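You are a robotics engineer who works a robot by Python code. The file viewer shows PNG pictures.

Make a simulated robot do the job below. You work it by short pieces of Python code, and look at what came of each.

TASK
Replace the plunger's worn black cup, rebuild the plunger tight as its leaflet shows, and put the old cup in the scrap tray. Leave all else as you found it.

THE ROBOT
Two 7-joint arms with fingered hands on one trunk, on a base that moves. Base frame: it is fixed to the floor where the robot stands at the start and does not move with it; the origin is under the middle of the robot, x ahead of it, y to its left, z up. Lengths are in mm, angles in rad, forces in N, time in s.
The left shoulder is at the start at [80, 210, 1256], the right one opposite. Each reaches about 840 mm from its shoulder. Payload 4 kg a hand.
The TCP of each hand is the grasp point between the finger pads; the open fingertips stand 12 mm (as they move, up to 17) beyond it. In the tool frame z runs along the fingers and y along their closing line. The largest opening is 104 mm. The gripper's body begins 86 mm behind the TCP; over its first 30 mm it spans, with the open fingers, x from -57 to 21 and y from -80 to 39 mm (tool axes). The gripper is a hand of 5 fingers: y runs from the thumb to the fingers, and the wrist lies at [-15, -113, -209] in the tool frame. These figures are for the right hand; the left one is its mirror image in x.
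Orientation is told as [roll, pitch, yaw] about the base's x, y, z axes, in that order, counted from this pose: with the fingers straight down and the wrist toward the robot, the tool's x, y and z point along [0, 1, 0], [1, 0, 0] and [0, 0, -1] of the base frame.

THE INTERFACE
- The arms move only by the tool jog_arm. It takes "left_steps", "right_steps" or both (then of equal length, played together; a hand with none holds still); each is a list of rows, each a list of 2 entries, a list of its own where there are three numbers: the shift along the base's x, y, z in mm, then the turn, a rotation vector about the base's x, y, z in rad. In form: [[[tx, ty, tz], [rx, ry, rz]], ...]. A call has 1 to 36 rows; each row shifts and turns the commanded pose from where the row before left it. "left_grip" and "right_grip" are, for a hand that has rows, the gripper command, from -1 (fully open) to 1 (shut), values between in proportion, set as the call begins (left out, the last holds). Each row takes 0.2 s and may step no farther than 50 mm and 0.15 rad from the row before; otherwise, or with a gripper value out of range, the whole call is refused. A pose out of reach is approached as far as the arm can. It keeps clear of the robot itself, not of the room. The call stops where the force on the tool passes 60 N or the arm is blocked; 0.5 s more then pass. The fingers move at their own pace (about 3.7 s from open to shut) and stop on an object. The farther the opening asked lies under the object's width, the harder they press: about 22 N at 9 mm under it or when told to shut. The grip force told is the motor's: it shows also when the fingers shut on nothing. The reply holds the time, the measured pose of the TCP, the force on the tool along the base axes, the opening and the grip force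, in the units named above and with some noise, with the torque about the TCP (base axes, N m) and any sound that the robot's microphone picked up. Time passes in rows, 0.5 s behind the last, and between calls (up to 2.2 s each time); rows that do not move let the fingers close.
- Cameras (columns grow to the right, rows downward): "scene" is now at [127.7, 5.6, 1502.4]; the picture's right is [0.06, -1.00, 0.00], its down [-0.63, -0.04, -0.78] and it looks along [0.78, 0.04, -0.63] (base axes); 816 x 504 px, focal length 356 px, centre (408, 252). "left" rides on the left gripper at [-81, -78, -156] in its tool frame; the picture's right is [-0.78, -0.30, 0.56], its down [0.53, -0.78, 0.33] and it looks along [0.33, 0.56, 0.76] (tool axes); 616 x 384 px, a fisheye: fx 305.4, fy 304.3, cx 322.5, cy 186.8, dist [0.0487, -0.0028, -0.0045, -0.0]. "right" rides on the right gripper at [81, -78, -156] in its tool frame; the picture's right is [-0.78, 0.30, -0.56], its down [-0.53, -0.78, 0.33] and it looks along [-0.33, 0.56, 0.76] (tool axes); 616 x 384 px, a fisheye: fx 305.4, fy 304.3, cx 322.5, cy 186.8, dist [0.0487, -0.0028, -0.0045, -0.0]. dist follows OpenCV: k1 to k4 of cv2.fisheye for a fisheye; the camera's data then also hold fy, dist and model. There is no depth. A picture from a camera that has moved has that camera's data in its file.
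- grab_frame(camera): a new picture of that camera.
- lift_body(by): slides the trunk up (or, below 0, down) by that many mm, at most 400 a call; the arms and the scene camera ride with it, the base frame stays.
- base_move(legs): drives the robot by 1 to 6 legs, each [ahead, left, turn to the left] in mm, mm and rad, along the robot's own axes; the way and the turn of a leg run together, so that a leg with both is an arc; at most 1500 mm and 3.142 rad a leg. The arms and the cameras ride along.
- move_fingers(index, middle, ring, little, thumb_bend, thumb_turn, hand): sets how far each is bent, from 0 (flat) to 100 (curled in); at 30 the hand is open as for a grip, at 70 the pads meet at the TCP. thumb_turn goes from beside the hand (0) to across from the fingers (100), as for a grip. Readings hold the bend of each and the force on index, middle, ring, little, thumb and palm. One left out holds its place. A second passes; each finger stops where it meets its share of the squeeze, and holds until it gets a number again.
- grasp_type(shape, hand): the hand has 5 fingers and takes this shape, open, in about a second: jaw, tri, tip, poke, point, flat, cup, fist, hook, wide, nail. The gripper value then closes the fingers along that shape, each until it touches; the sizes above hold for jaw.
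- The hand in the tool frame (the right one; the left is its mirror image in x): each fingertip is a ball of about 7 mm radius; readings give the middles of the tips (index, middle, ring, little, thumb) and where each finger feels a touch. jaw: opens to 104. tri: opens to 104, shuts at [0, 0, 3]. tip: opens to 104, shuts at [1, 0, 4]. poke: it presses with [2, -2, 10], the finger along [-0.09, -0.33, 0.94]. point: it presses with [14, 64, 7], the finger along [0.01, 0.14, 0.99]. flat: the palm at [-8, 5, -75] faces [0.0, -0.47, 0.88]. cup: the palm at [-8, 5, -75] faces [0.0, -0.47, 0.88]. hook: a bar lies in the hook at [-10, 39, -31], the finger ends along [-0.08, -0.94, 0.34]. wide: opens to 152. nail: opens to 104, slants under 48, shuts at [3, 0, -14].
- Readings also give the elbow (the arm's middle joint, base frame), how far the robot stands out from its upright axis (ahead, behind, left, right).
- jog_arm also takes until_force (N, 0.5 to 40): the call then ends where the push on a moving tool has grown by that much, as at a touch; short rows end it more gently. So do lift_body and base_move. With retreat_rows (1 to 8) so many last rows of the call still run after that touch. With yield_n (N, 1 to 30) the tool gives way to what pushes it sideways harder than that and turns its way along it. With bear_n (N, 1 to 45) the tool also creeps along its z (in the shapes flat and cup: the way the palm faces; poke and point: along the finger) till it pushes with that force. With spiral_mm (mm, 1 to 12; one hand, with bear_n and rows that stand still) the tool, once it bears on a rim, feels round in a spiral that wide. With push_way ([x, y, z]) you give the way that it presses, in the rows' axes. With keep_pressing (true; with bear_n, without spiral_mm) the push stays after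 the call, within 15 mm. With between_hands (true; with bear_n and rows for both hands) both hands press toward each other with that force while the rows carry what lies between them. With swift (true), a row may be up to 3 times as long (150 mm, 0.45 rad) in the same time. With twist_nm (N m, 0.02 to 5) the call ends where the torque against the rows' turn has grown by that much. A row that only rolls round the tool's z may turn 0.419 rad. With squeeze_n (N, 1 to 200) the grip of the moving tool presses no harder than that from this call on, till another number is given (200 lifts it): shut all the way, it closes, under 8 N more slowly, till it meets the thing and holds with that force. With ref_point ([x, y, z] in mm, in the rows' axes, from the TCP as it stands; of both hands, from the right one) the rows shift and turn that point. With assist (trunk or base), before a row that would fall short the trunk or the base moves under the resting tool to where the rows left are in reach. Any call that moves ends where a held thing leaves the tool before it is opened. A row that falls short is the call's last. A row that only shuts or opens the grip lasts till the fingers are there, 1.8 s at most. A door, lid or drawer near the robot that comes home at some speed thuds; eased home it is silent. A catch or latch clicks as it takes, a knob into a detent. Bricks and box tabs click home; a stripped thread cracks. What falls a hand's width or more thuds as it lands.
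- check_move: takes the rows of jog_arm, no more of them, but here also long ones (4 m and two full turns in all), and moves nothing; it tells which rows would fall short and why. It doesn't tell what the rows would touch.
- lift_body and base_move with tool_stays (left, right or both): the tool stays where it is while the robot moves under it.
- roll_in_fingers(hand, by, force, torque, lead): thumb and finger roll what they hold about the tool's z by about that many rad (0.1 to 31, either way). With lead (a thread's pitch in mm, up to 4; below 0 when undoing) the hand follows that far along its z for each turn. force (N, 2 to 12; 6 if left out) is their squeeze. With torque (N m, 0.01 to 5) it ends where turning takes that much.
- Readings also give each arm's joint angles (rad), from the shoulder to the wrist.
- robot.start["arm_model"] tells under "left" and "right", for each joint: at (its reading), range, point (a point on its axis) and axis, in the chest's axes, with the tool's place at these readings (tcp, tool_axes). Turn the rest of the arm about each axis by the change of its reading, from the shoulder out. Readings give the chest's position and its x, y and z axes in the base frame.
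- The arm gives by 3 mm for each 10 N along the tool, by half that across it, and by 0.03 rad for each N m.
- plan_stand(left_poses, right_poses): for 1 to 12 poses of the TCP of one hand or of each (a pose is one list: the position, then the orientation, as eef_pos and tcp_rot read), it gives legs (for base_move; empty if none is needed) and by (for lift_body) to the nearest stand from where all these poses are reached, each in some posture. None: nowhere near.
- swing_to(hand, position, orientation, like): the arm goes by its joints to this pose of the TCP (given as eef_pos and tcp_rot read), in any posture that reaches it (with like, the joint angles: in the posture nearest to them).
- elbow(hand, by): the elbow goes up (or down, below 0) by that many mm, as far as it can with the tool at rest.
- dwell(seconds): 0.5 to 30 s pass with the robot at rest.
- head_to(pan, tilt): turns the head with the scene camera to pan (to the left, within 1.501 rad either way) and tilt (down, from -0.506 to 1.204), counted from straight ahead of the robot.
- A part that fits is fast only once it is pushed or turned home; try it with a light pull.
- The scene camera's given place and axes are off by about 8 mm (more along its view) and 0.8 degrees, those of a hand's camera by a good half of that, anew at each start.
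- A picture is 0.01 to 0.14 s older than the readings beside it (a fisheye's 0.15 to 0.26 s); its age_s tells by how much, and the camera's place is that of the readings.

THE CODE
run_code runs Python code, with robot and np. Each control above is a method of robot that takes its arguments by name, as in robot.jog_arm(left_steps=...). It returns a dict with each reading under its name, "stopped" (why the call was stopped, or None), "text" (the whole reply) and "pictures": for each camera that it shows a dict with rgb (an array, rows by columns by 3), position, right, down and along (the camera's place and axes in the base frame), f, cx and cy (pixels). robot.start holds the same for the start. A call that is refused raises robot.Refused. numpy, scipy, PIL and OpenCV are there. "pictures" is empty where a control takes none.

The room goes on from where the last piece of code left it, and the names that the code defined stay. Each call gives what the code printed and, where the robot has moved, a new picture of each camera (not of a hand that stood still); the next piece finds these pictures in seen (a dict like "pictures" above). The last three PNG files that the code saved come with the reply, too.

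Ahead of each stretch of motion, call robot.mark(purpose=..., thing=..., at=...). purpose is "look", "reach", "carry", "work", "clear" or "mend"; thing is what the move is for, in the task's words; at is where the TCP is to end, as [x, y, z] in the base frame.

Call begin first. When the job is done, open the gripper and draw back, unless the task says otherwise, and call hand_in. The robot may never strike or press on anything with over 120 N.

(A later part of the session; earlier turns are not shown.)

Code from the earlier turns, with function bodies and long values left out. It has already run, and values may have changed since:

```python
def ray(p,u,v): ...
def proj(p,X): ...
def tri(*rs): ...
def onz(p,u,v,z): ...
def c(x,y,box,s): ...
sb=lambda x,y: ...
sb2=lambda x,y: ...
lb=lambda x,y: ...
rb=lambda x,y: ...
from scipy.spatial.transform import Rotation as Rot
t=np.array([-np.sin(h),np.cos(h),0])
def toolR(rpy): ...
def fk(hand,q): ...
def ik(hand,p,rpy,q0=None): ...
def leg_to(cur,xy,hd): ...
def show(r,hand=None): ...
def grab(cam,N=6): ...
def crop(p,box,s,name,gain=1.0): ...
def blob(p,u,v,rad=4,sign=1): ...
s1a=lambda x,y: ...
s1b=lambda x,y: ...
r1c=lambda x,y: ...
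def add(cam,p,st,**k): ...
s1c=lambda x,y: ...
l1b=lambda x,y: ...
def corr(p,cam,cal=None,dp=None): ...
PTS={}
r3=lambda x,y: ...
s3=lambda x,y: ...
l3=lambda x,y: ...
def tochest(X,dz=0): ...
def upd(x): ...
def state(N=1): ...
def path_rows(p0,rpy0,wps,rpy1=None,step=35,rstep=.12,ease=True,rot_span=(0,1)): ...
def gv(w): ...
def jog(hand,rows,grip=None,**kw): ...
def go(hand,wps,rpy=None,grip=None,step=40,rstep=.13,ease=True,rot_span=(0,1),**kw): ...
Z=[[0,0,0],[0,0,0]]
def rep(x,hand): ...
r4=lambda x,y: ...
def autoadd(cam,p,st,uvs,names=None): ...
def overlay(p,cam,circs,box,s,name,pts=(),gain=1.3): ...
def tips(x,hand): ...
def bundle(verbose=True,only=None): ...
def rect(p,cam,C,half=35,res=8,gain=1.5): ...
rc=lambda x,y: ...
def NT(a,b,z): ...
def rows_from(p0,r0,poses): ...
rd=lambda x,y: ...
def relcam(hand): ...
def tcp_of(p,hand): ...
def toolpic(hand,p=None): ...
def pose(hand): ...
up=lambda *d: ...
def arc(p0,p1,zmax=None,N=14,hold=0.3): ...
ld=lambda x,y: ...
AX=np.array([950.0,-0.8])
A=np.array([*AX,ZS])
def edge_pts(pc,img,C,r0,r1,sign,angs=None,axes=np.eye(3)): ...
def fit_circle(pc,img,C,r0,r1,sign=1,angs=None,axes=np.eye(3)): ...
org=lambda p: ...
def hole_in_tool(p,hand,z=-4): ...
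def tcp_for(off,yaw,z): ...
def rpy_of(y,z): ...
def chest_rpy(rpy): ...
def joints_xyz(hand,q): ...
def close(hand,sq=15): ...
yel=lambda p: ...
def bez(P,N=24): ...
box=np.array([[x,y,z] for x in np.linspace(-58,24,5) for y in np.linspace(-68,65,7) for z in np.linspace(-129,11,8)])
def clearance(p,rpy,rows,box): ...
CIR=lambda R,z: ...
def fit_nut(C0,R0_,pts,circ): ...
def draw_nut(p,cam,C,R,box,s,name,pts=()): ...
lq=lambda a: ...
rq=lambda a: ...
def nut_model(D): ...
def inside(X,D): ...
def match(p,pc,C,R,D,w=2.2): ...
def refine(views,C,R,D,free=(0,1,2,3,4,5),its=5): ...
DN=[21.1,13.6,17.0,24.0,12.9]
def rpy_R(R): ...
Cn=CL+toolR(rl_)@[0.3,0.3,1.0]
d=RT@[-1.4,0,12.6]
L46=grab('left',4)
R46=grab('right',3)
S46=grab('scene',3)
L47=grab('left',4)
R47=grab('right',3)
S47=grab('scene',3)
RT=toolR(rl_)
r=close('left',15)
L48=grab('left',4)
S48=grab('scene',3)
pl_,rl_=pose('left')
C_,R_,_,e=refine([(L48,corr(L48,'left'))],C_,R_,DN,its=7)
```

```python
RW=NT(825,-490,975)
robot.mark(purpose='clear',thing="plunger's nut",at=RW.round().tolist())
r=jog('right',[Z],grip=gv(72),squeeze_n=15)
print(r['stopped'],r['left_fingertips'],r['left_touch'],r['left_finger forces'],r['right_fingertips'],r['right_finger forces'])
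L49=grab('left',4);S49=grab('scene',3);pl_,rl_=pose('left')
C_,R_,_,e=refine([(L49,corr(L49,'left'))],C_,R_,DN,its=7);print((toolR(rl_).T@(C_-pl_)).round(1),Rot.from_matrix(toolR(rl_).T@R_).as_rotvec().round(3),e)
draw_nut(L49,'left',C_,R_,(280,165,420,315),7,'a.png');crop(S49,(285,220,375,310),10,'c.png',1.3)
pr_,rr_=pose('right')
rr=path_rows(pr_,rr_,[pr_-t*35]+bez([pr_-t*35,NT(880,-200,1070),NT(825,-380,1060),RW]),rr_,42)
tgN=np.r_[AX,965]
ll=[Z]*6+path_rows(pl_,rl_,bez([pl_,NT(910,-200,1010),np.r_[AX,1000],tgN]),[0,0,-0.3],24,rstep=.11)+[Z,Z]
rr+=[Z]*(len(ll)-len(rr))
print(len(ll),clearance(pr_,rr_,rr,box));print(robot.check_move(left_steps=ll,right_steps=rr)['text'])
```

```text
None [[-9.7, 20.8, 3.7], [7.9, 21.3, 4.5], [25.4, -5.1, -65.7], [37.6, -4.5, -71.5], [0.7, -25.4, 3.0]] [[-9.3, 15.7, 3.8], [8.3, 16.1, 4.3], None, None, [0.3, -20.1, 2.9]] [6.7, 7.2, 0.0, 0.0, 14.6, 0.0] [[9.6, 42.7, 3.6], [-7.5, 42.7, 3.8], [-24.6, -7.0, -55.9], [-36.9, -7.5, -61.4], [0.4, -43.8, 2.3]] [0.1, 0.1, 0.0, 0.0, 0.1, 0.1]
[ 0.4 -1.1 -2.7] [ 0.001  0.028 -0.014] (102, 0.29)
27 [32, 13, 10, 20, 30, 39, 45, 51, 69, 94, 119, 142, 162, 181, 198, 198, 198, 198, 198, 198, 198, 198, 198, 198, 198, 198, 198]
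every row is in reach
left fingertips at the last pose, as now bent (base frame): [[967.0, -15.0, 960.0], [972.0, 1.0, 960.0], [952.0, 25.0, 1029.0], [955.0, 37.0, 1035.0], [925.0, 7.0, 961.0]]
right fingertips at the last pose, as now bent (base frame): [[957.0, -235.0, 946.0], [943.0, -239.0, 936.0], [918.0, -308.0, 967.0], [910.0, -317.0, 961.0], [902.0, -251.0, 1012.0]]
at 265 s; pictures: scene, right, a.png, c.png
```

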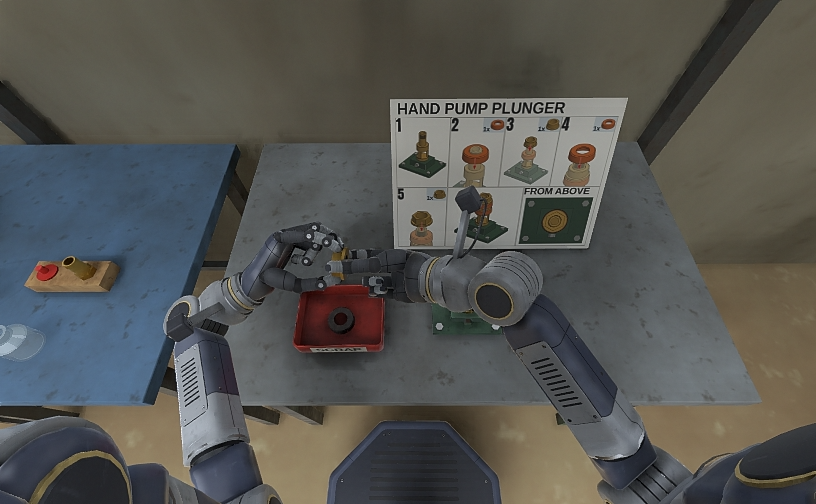

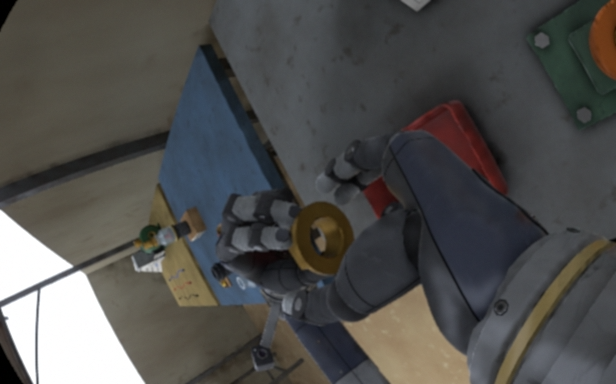

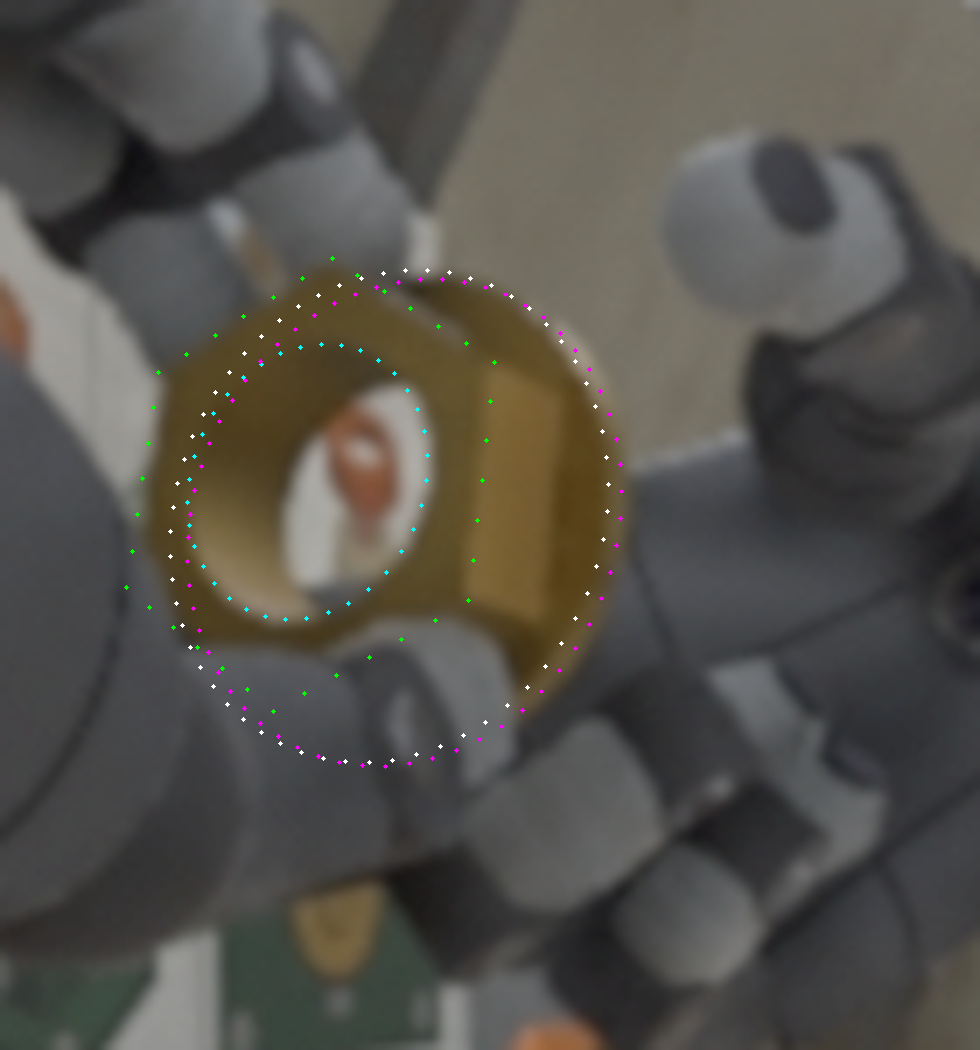

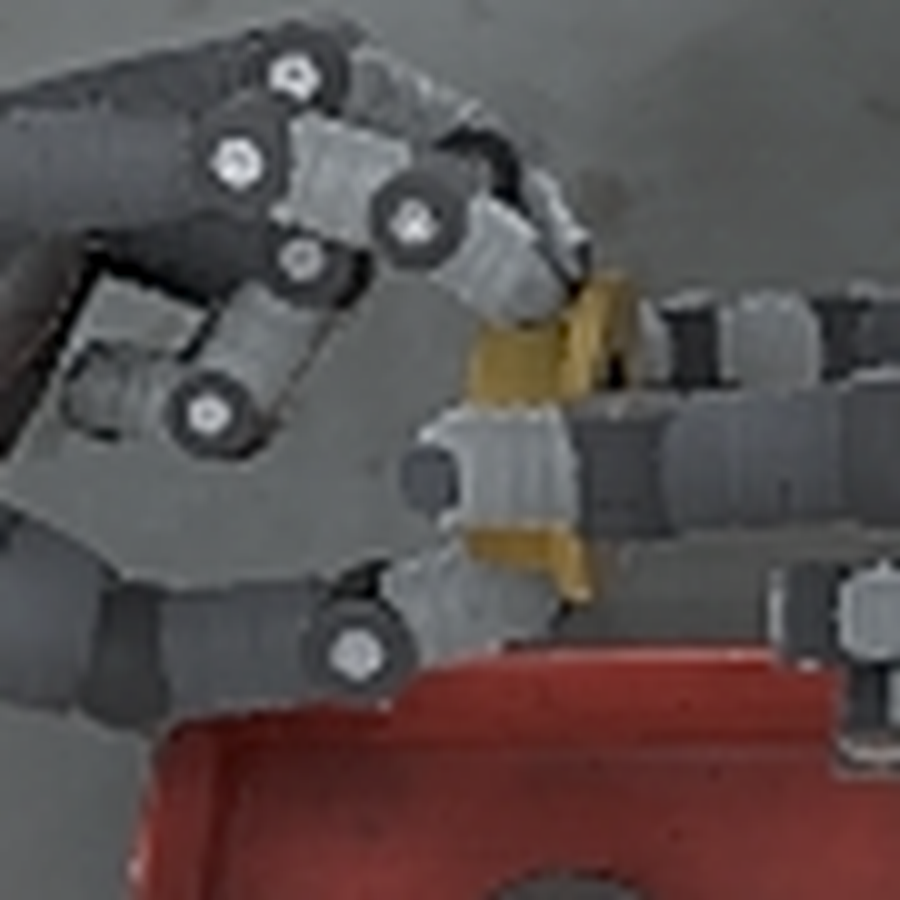

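```python
Y0=0.4
rr=path_rows(pr_,rr_,[pr_-t*24]+bez([pr_-t*24,NT(885,-110,1090),NT(825,-380,1080),RW]),rr_,42)
tgN=tcp_for([0.3,-1.5],Y0,960)
ll=[Z]*6+path_rows(pl_,rl_,bez([pl_,NT(910,-200,1010),np.r_[AX,1005],tgN]),[0,0,Y0],24,rstep=.11)+[Z,Z]
rr+=[Z]*(len(ll)-len(rr))
boxL=box*[-1,1,1]
print(len(ll),clearance(pr_,rr_,rr,box),clearance(pl_,rl_,ll,boxL));ck=robot.check_move(left_steps=ll,right_steps=rr)['text'];print(ck)
if ck.startswith('every row') and min(clearance(pr_,rr_,rr,box))>20:
    robot.mark(purpose='carry',thing="plunger's nut",at=[950,-1,943])
    r=upd(robot.jog_arm(left_steps=ll,right_steps=rr));print(r['text'])
    L50=grab('left',4);R50=grab('right',4);pl_,rl_=pose('left');print(pl_,rl_,tgN)
    TLc=corr(toolpic('left'),'left')
    Ct,Rt,_,e=refine([(L50,TLc)],np.array([0.4,-1.1,-2.7]),np.eye(3),DN,its=7);print(Ct.round(1),Rot.from_matrix(Rt).as_rotvec().round(3),e)
    RT=toolR(rl_);draw_nut(L50,'left',pl_+RT@Ct,RT@Rt,(280,165,440,325),6,'a.png')
    u,v=proj(corr(R50,'right'),A)[0].astype(int);print(u,v);BXR=(u-50,v-50,u+50,v+50);draw_nut(R50,'right',pl_+RT@Ct,RT@Rt,BXR,10,'b.png',[A])
```

```text
29 [31, 27, 29, 39, 48, 55, 59, 62, 76, 98, 121, 144, 164, 182, 198, 198, 198, 198, 198, 198, 198, 198, 198, 198, 198, 198, 198, 198, 198] [182, 182, 182, 182, 182, 182, 177, 172, 167, 160, 153, 143, 133, 122, 110, 99, 88, 78, 69, 61, 54, 48, 42, 36, 30, 23, 16, 16, 16]
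every row is in reach
left fingertips at the last pose, as now bent (base frame): [[973.0, 0.0, 955.0], [967.0, 16.0, 955.0], [936.0, 21.0, 1024.0], [931.0, 32.0, 1030.0], [927.0, -10.0, 956.0]]
right fingertips at the last pose, as now bent (base frame): [[957.0, -235.0, 945.0], [943.0, -239.0, 936.0], [918.0, -308.0, 967.0], [910.0, -317.0, 961.0], [902.0, -251.0, 1011.0]]
time_s: 271.5
left_eef_pos: [951.2, 0.1, 959.5]
left_tcp_rot: [0.0, -0.002, 0.399]
left_contact_force: [-0.5, 0.4, 0.4]
left_mean force: [-0.05, -0.01, 0.26]
left_torque: [0.0, 0.0, 0.03]
left_grip_width: 30.3
left_finger_force: 14.9
left_shape: tri
left_bend: [59.0, 60.0, 100.0, 100.0, 56.0, 100.0]
left_finger forces: [6.9, 7.3, 0.0, 0.0, 14.3, 0.0]
left_fingertips: [[-9.7, 20.8, 3.7], [7.9, 21.3, 4.5], [25.4, -5.1, -65.7], [37.6, -4.5, -71.5], [0.7, -25.4, 3.0]]
left_touch: [[-9.7, 16.1, 4.3], [7.4, 16.5, 4.1], -, -, [0.2, -20.0, 2.7]]
left_joint angles: [-0.543, 0.564, -0.625, 1.677, -0.311, -1.915, 1.11]
left_elbow: [717.4, 185.9, 995.9]
right_eef_pos: [927.4, -247.7, 977.2]
right_tcp_rot: [1.567, 0.957, 0.267]
right_contact_force: [-0.3, 0.1, -0.6]
right_mean force: [0.01, 0.07, -0.25]
right_torque: [-0.01, 0.0, 0.03]
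right_grip_width: 73.2
right_finger_force: 0.1
right_shape: tri
right_bend: [42.0, 42.0, 95.0, 96.0, 42.0, 99.0]
right_finger forces: [0.0, 0.0, 0.0, 0.0, 0.0, 0.1]
right_fingertips: [[9.6, 42.7, 3.6], [-8.9, 42.8, 3.7], [-24.6, -7.0, -55.9], [-36.9, -7.5, -61.4], [0.4, -43.8, 2.3]]
right_joint angles: [1.861, 1.461, -2.196, 1.527, 2.674, -1.166, 0.333]
right_elbow: [665.0, -489.9, 1238.0]
left joints allow a turn about the tool's z of: [4.363, -0.175]
right joints allow a turn about the tool's z of: [1.745, -0.175]
trunk travel left (down, up): [-633.0, 207.0]
robot x, y, heading: [547.0, -13.6, 0.275]
stands out: [447.0, 270.0, 296.0, 594.0]
chest position: [551.9, -12.4, 1258.1]
chest axes: [[0.9629, 0.2698, -0.0015], [-0.2698, 0.9629, 0.0018], [0.0019, -0.0014, 1.0]]
head pan, tilt: [0.0, 1.021]
[952.41233458   0.34268384 959.03768577] [ 0.00111899 -0.00197029  0.39773553] [951.49841699  -0.49219078 960.        ]
[1.7 0.6 0. ] [-0.001  0.014 -0.033] (112, 0.2)
218 201
at 272 s; pictures: scene, right, left, a.png, b.png
```

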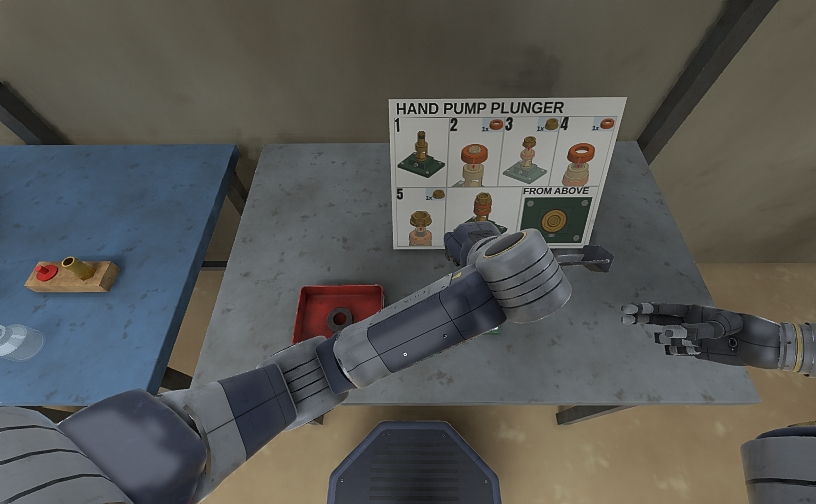

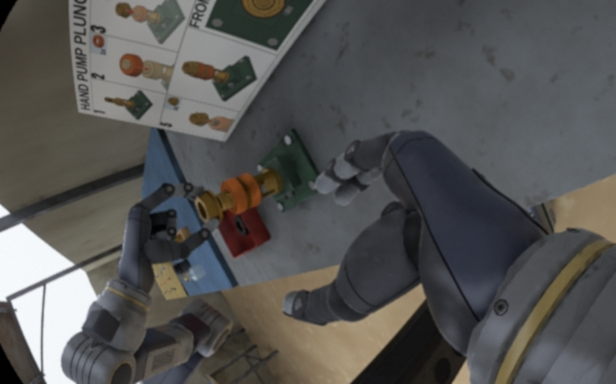

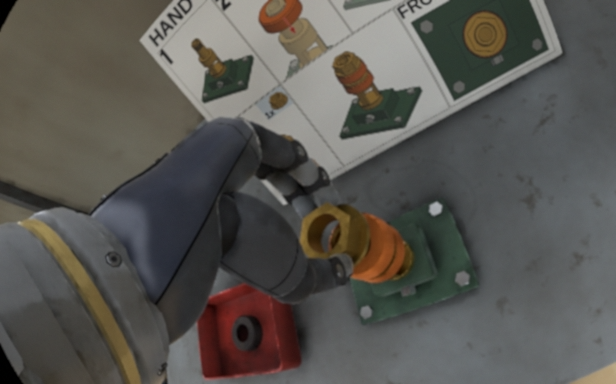

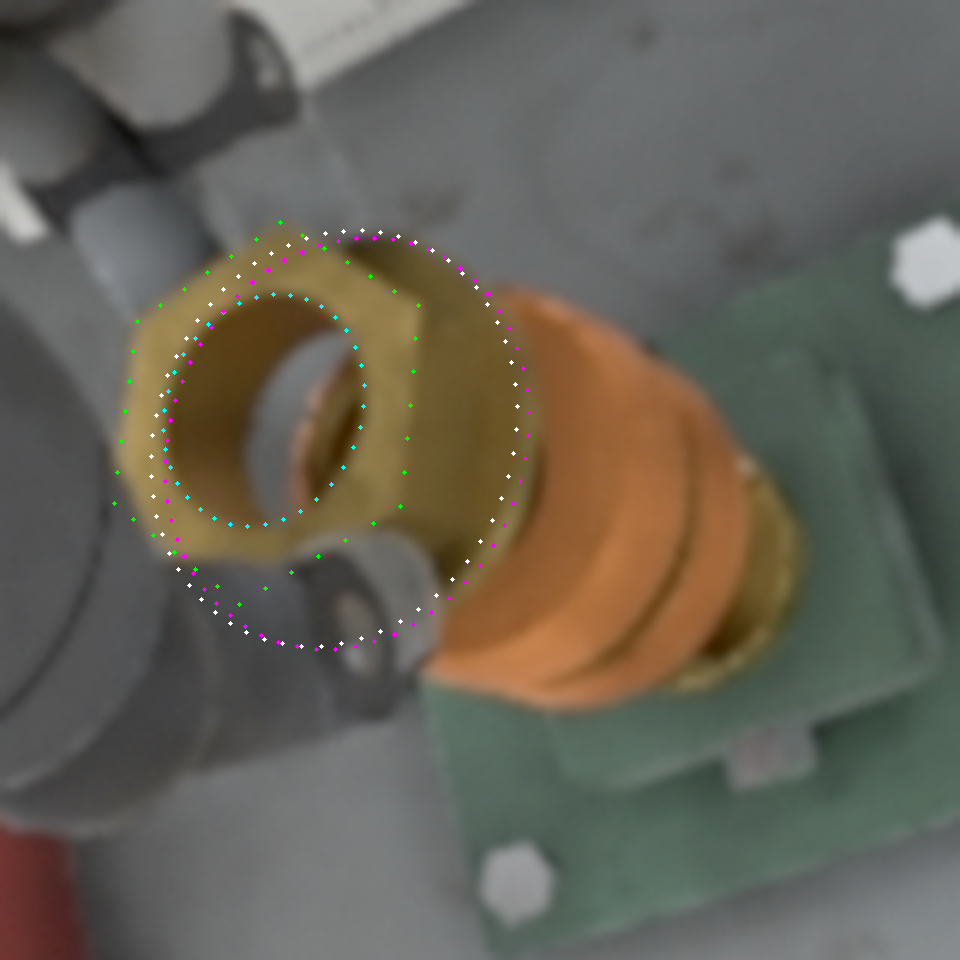

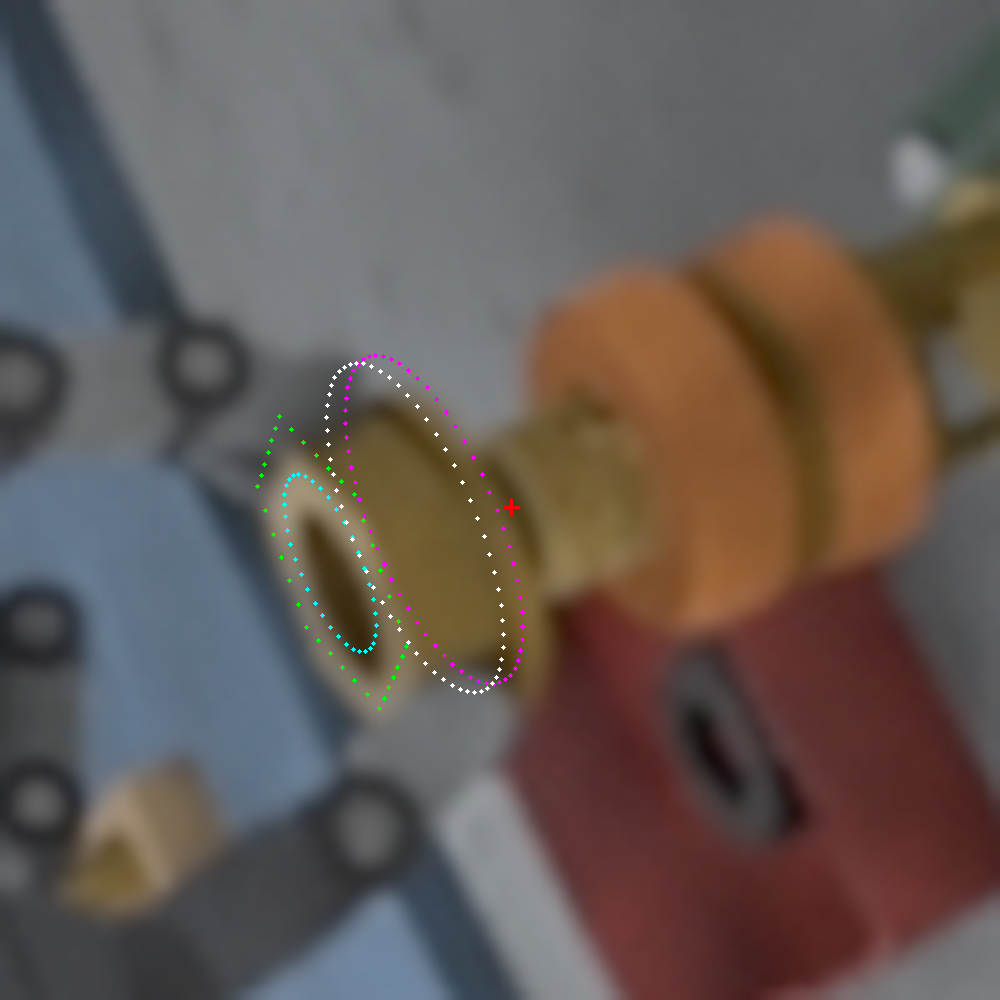

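```python
def bolt_off(p,hand,ks=('FL','FR','BR')):
    pc=corr(p,hand);return np.array([(onz(pc,*blob(p,*proj(pc,PTS[k])[0],10),PTS[k][2])-PTS[k])[:2] for k in ks]).round(1)
print(bolt_off(L50,'left'))
tg=tcp_for([0,-1.7],Y0,949.5)
r=jog('left',path_rows(*pose('left'),[tg],[0,0,Y0],6)+[Z]);p,_=pose('left');L51=grab('left',3);bo=bolt_off(L51,'left');print(p,_,tg,bo)
d=(tg-p)[:2]+np.clip(np.median(bo,0),-1,1)*.7;d=d if np.linalg.norm(d)>.6 else d*0
r=jog('left',[[[*d,-1],[0,0,0]]]+up(*[-1.5]*8),until_force=4);rep(r,'left');print(pose('left'))
L52=grab('left',3);crop(L52,(280,165,440,325),6,'a.png',1.3);R52=grab('right',4);crop(R52,BXR,10,'b.png',1.4)
```

```text
[[2.2 3.4]
 [2.  2.4]
 [2.5 2.6]]
[950.84750394  -0.35752915 949.08045323] [ 0.00186254 -0.0015756   0.39832978] [951.56580369  -0.13798882 949.5       ] [[1.4 0.8]
 [1.7 1. ]
 [1.  0.8]]
time_s: 274.4
left_eef_pos: [951.7, 1.0, 938.9]
left_tcp_rot: [-0.003, -0.005, 0.4]
left_contact_force: [2.7, -0.5, 2.1]
left_torque: [0.02, 0.0, -0.01]
left_grip_width: 30.3
left_finger_force: 15.6
left_bend: [59.0, 59.0, 100.0, 100.0, 56.0, 100.0]
left_finger forces: [8.1, 8.5, 0.1, 0.0, 13.9, 0.2]
left_fingertips: [[-9.7, 20.8, 3.7], [7.9, 21.3, 4.5], [25.4, -5.1, -65.7], [37.6, -4.5, -71.5], [-0.5, -24.3, 2.8]]
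left_touch: [[-9.4, 17.2, 3.9], [8.3, 16.6, 3.3], -, -, [-0.7, -18.8, 3.2]]
left_joint angles: [-0.534, 0.52, -0.634, 1.655, -0.33, -1.854, 1.131]
left joints allow a turn about the tool's z of: [4.363, -0.349]
chest position: [552.0, -12.4, 1258.2]

(array([952.64056234,   0.39328618, 938.20900111]), array([-0.00112945, -0.0036906 ,  0.39730473]))
at 274 s; pictures: scene, left, a.png, b.png
```

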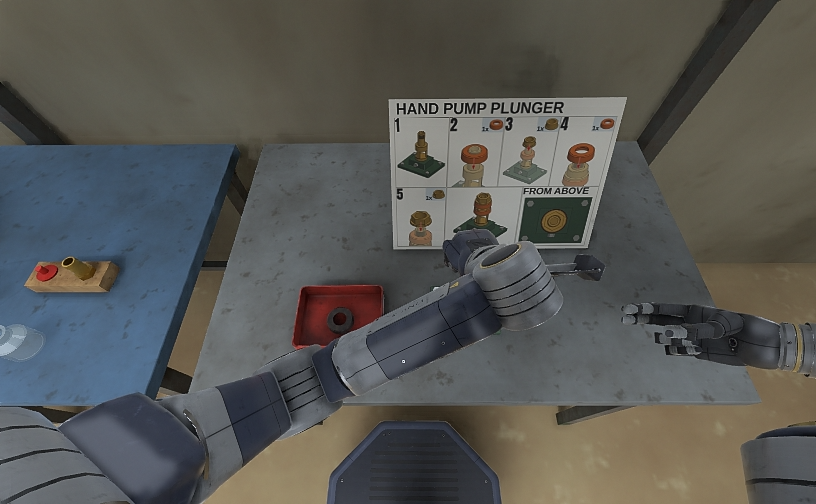

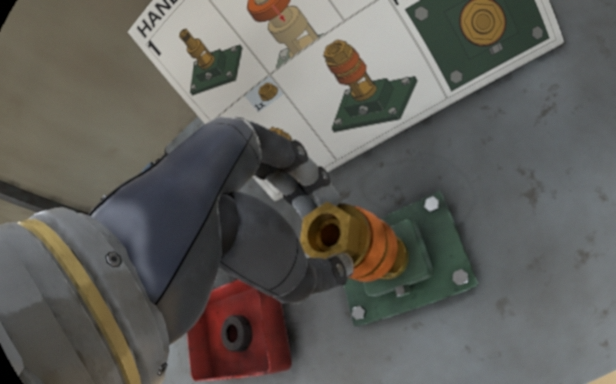

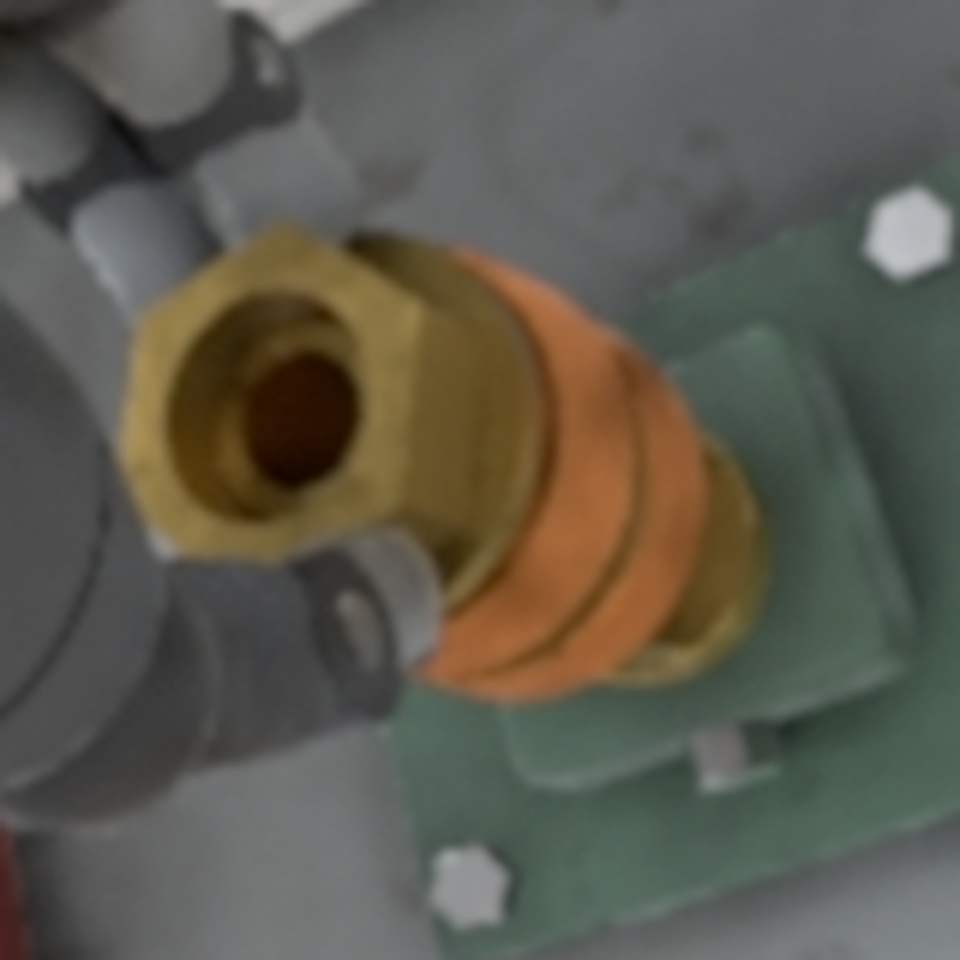

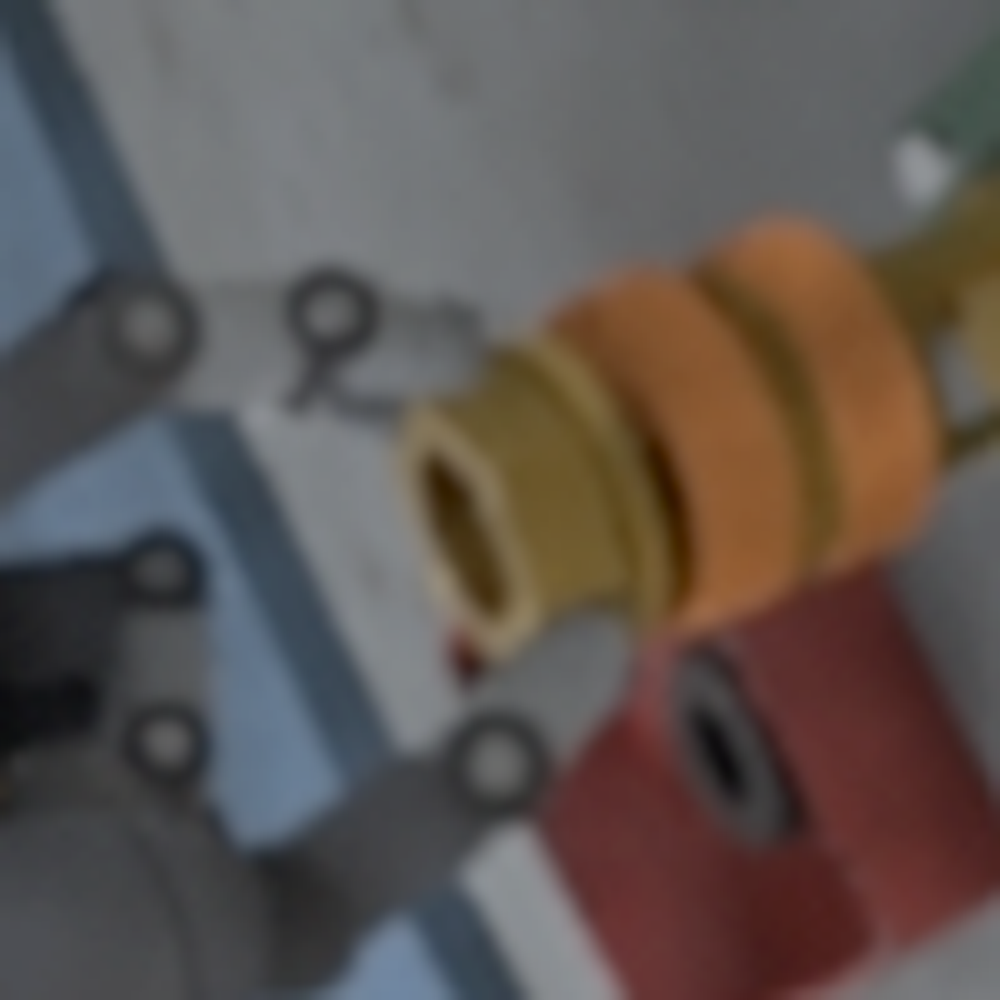

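```python
robot.mark(purpose='work',thing="plunger's nut",at=[950,-1,931])
ref=(toolR([0,0,Y0])@[0,-1.0,0]).tolist()
rows=[[[0,0,0],[0,0,-np.pi/21]]]*21
print(robot.check_move(left_steps=rows)['text'])
r=jog('left',rows,ref_point=ref,bear_n=3,twist_nm=0.3);rep(r,'left');print(pose('left'))
L53=grab('left',3);crop(L53,(280,165,440,325),6,'a.png',1.3);R53=grab('right',4);crop(R53,BXR,10,'b.png',1.4)
```

```text
every row is in reach
left fingertips at the last pose, as now bent (base frame): [[928.0, 0.0, 933.0], [935.0, -15.0, 933.0], [965.0, -21.0, 1002.0], [970.0, -32.0, 1008.0], [973.0, 11.0, 934.0]]
time_s: 279.0
left_eef_pos: [948.2, 0.7, 938.6]
left_tcp_rot: [-0.004, -0.004, -2.731]
left_contact_force: [-1.3, 1.9, 2.3]
left_torque: [0.02, -0.03, 0.0]
left_grip_width: 30.0
left_finger_force: 15.1
left_bend: [59.0, 59.0, 100.0, 100.0, 57.0, 100.0]
left_finger forces: [7.9, 7.5, 0.0, 0.0, 15.2, 0.0]
left_fingertips: [[-8.0, 20.7, 3.8], [9.0, 21.4, 4.2], [25.6, -4.1, -64.7], [37.6, -4.5, -71.5], [0.3, -23.8, 3.1]]
left_touch: [[-9.1, 16.4, 3.8], [9.0, 16.3, 3.8], -, -, [-0.2, -20.0, 3.3]]
left_joint angles: [-0.337, 1.035, -0.75, 0.848, 1.234, -2.007, -1.948]
left joints allow a turn about the tool's z of: [1.222, -3.491]
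chest position: [552.0, -11.9, 1258.1]

(array([948.4568379 ,  -0.19663157, 938.79181528]), array([-0.00501626, -0.00248431, -2.7314134 ]))
at 279 s; pictures: scene, left, a.png, b.png
```

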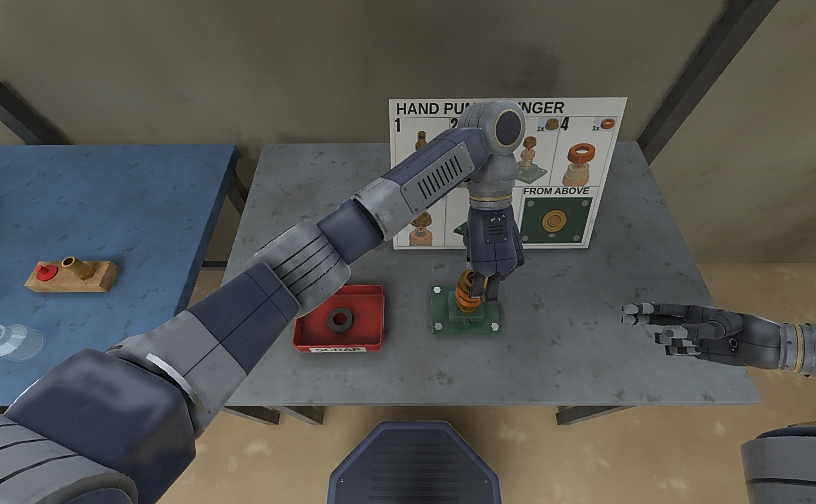

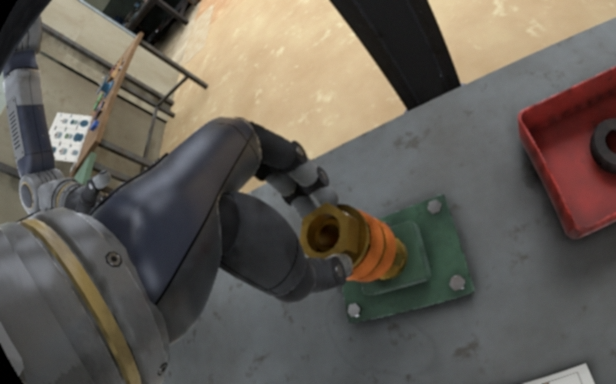

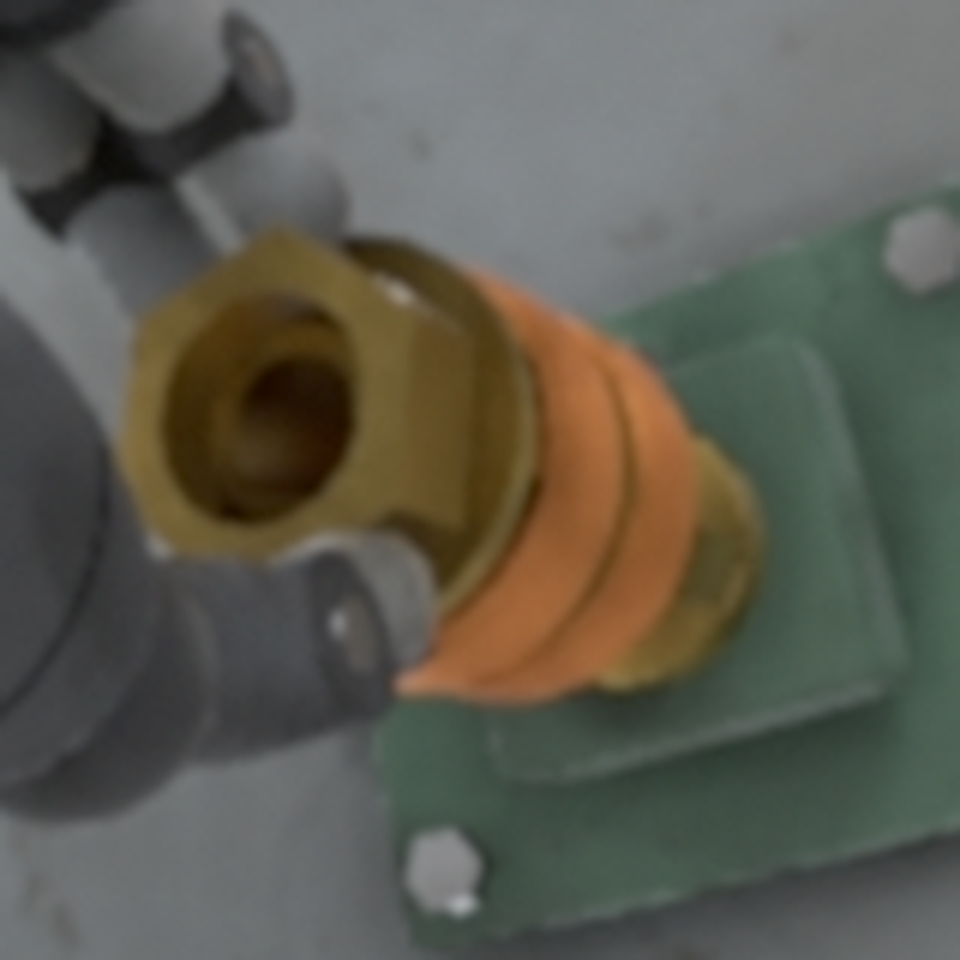

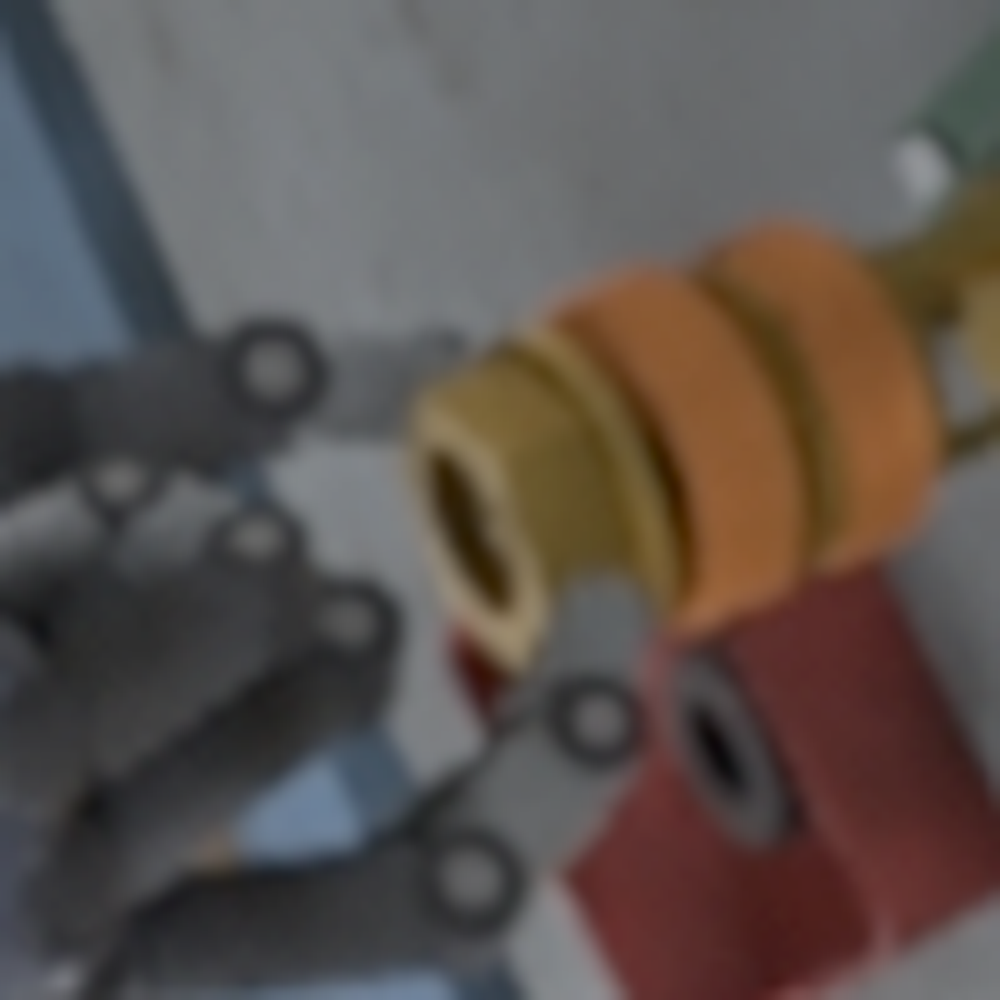

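```python
def nut_side(p,z0,yaw):
    C,R,_,e=refine([(p,corr(p,'right'))],np.r_[AX,z0],toolR([0,0,yaw]),DN,free=(0,2),its=5);return C.round(1),e
print(nut_side(R52,941,.4),nut_side(R53,941,.4))
def regrip(z,yaw=Y0,sq=15):
    x=jog('left',[Z],grip=gv(58),squeeze_n=sq)
    p,e=pose('left');dy=(yaw-e[2])%(2*np.pi);N=int(np.ceil(dy/.3));w=np.diff(np.linspace(0,1,N+1)-.3*np.sin(2*np.pi*np.linspace(0,1,N+1))/(2*np.pi))
    x=jog('left',[[[0,0,0],[0,0,float(dy*k)]] for k in w])
    if x['stopped']: print(x['text']);return x,None
    tg=tcp_for([0,-1.0],yaw,z)+[0.9,0.4,0];p,e=pose('left');print('back',p.round(1),e.round(3),x['left_finger forces'])
    x=jog('left',path_rows(p,e,[tg],[0,0,yaw],ease=False))
    x=close('left',sq);p,e=pose('left');print('grip',p.round(1),e.round(3),x['left_touch'],x['left_finger forces'],x['left_contact_force'],x['left_torque'])
    T=x['left_touch'];ok=all(T[i] is not None and 0<T[i][2]<7 for i in (0,1,4))
    return x,(((T[0][1]+T[1][1])/2+T[4][1])/2 if ok else None)
def stroke(yc,ang=np.pi,tw=0.25):
    N=int(np.ceil(ang/.15));p,e=pose('left')
    x=jog('left',[[[0,0,0],[0,0,-ang/N]]]*N,ref_point=(toolR(e)@[0,yc,0]).tolist(),bear_n=3,twist_nm=tw)
    p,e=pose('left');print('turn',x['stopped'],p.round(1),e.round(3),x['left_touch'],x['left_contact_force'],x['left_torque'],x.get('heard'));return x
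r,yc=regrip(937.5)
if yc is not None: r=stroke(yc)
L54=grab('left',3);crop(L54,(280,165,440,325),6,'a.png',1.3);R54=grab('right',4);crop(R54,BXR,10,'b.png',1.4);print(nut_side(R54,940,.4))
```

```text
(array([949.1,  -0.8, 939.7]), (84, 0.75)) (array([948.4,  -0.8, 938.3]), (89, 0.72))
back [950.   -0.4 935.8] [-0.001  0.002  0.397] [0.1, 0.0, 0.1, 0.1, 0.0, 0.0]
grip [953.2   0.4 937.9] [-0.001 -0.     0.4  ] [[-8.2, 17.0, 4.4], [4.3, 21.8, 12.0], None, None, [0.5, -19.7, 3.0]] [7.7, 7.1, 0.0, 0.0, 12.9, 0.1] [1.7, 0.8, 0.5] [0.07, -0.07, 0.0]
(array([949.3,  -0.8, 938.6]), (85, 0.68))
at 287 s; pictures: scene, left, a.png, b.png
```

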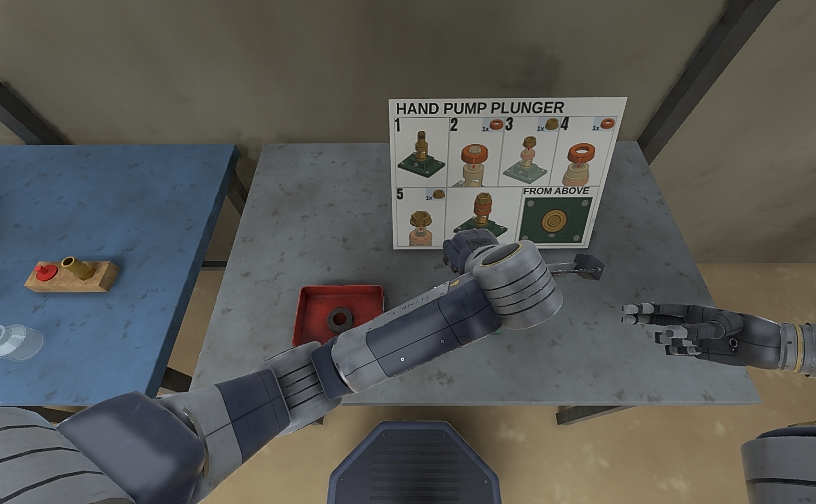

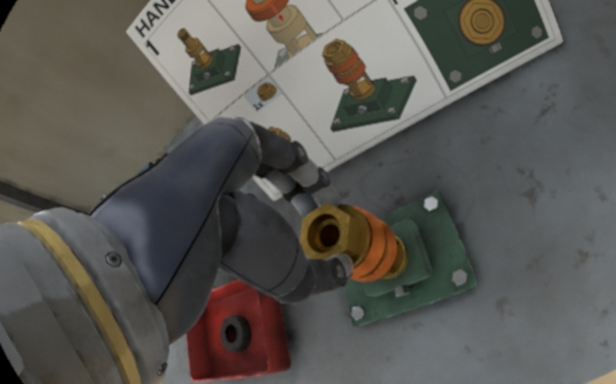

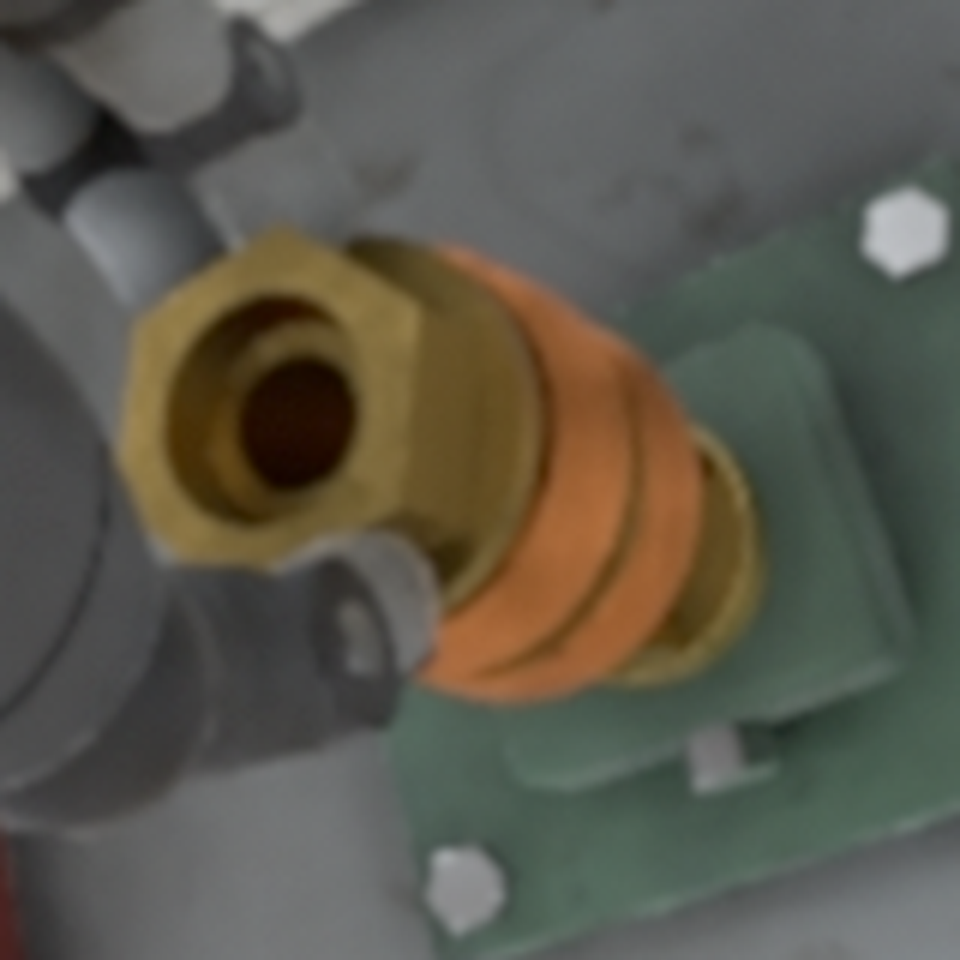

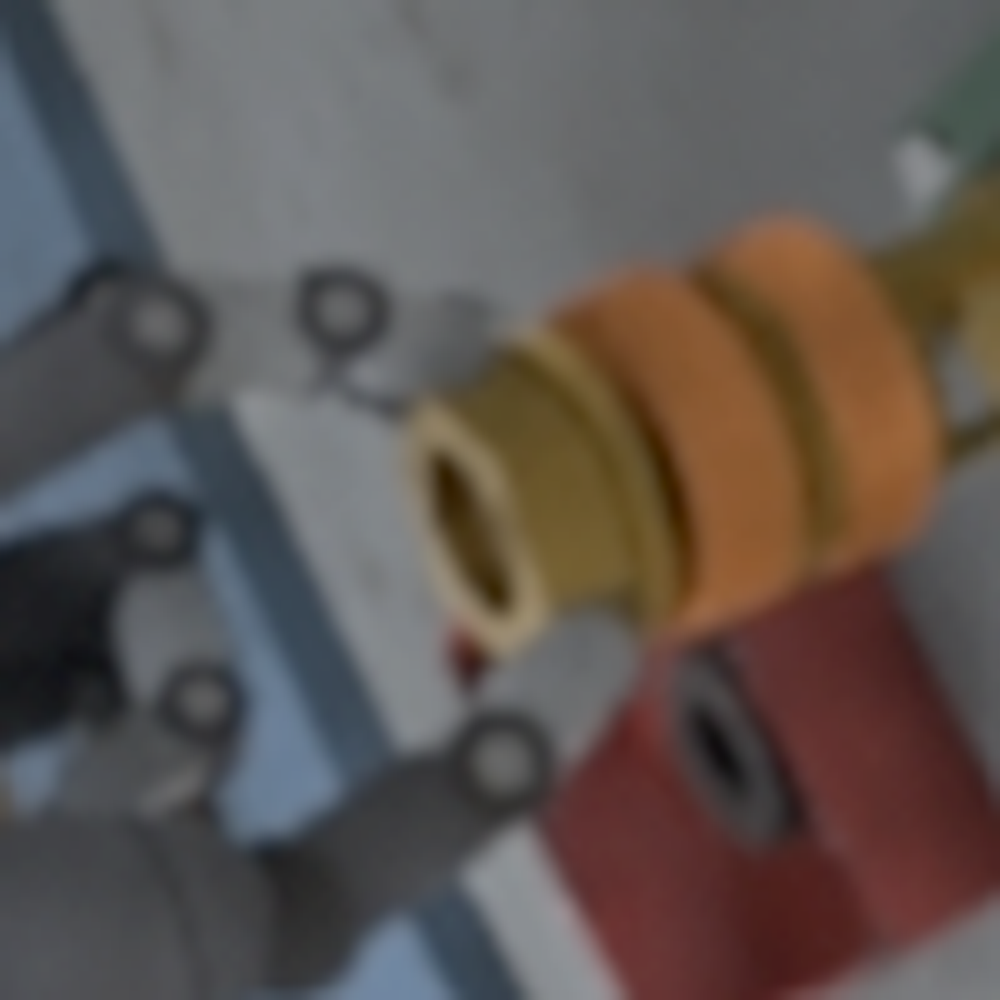

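```python
def grip_ok(x):
    T=x['left_touch'];ok=all(T[i] is not None and 0<T[i][2]<7 for i in (0,1,4))
    return (((T[0][1]+T[1][1])/2+T[4][1])/2 if ok else None)
r=jog('left',[Z,[[0,0,1.6],[0,0,0]],Z],grip=gv(42),squeeze_n=15)
r=close('left',15);print(pose('left'),r['left_touch'],r['left_contact_force'],r['left_torque'])
yc=grip_ok(r)
if yc is not None: r=stroke(yc)
L55=grab('left',3);crop(L55,(280,165,440,325),6,'a.png',1.3);R55=grab('right',4);crop(R55,BXR,10,'b.png',1.4);print(nut_side(R55,938,.4))
```

```text
(array([951.22270997,  -0.82527643, 940.2407386 ]), array([-0.000579  ,  0.00128585,  0.39708565])) [[-8.7, 18.3, 4.3], [8.0, 16.5, 3.7], None, None, [0.8, -20.0, 3.1]] [0.5, 0.0, -0.1] [0.01, 0.0, -0.01]
turn None [947.3  -1.4 938.1] [ 0.002 -0.003 -2.746] [[-9.5, 16.5, 4.4], [8.2, 16.2, 4.7], None, None, [-1.7, -19.0, 2.7]] [-0.1, 2.7, 2.1] [0.05, -0.02, 0.08] None
(array([948.4,  -0.8, 937.8]), (88, 0.89))
at 295 s; pictures: scene, left, a.png, b.png
```

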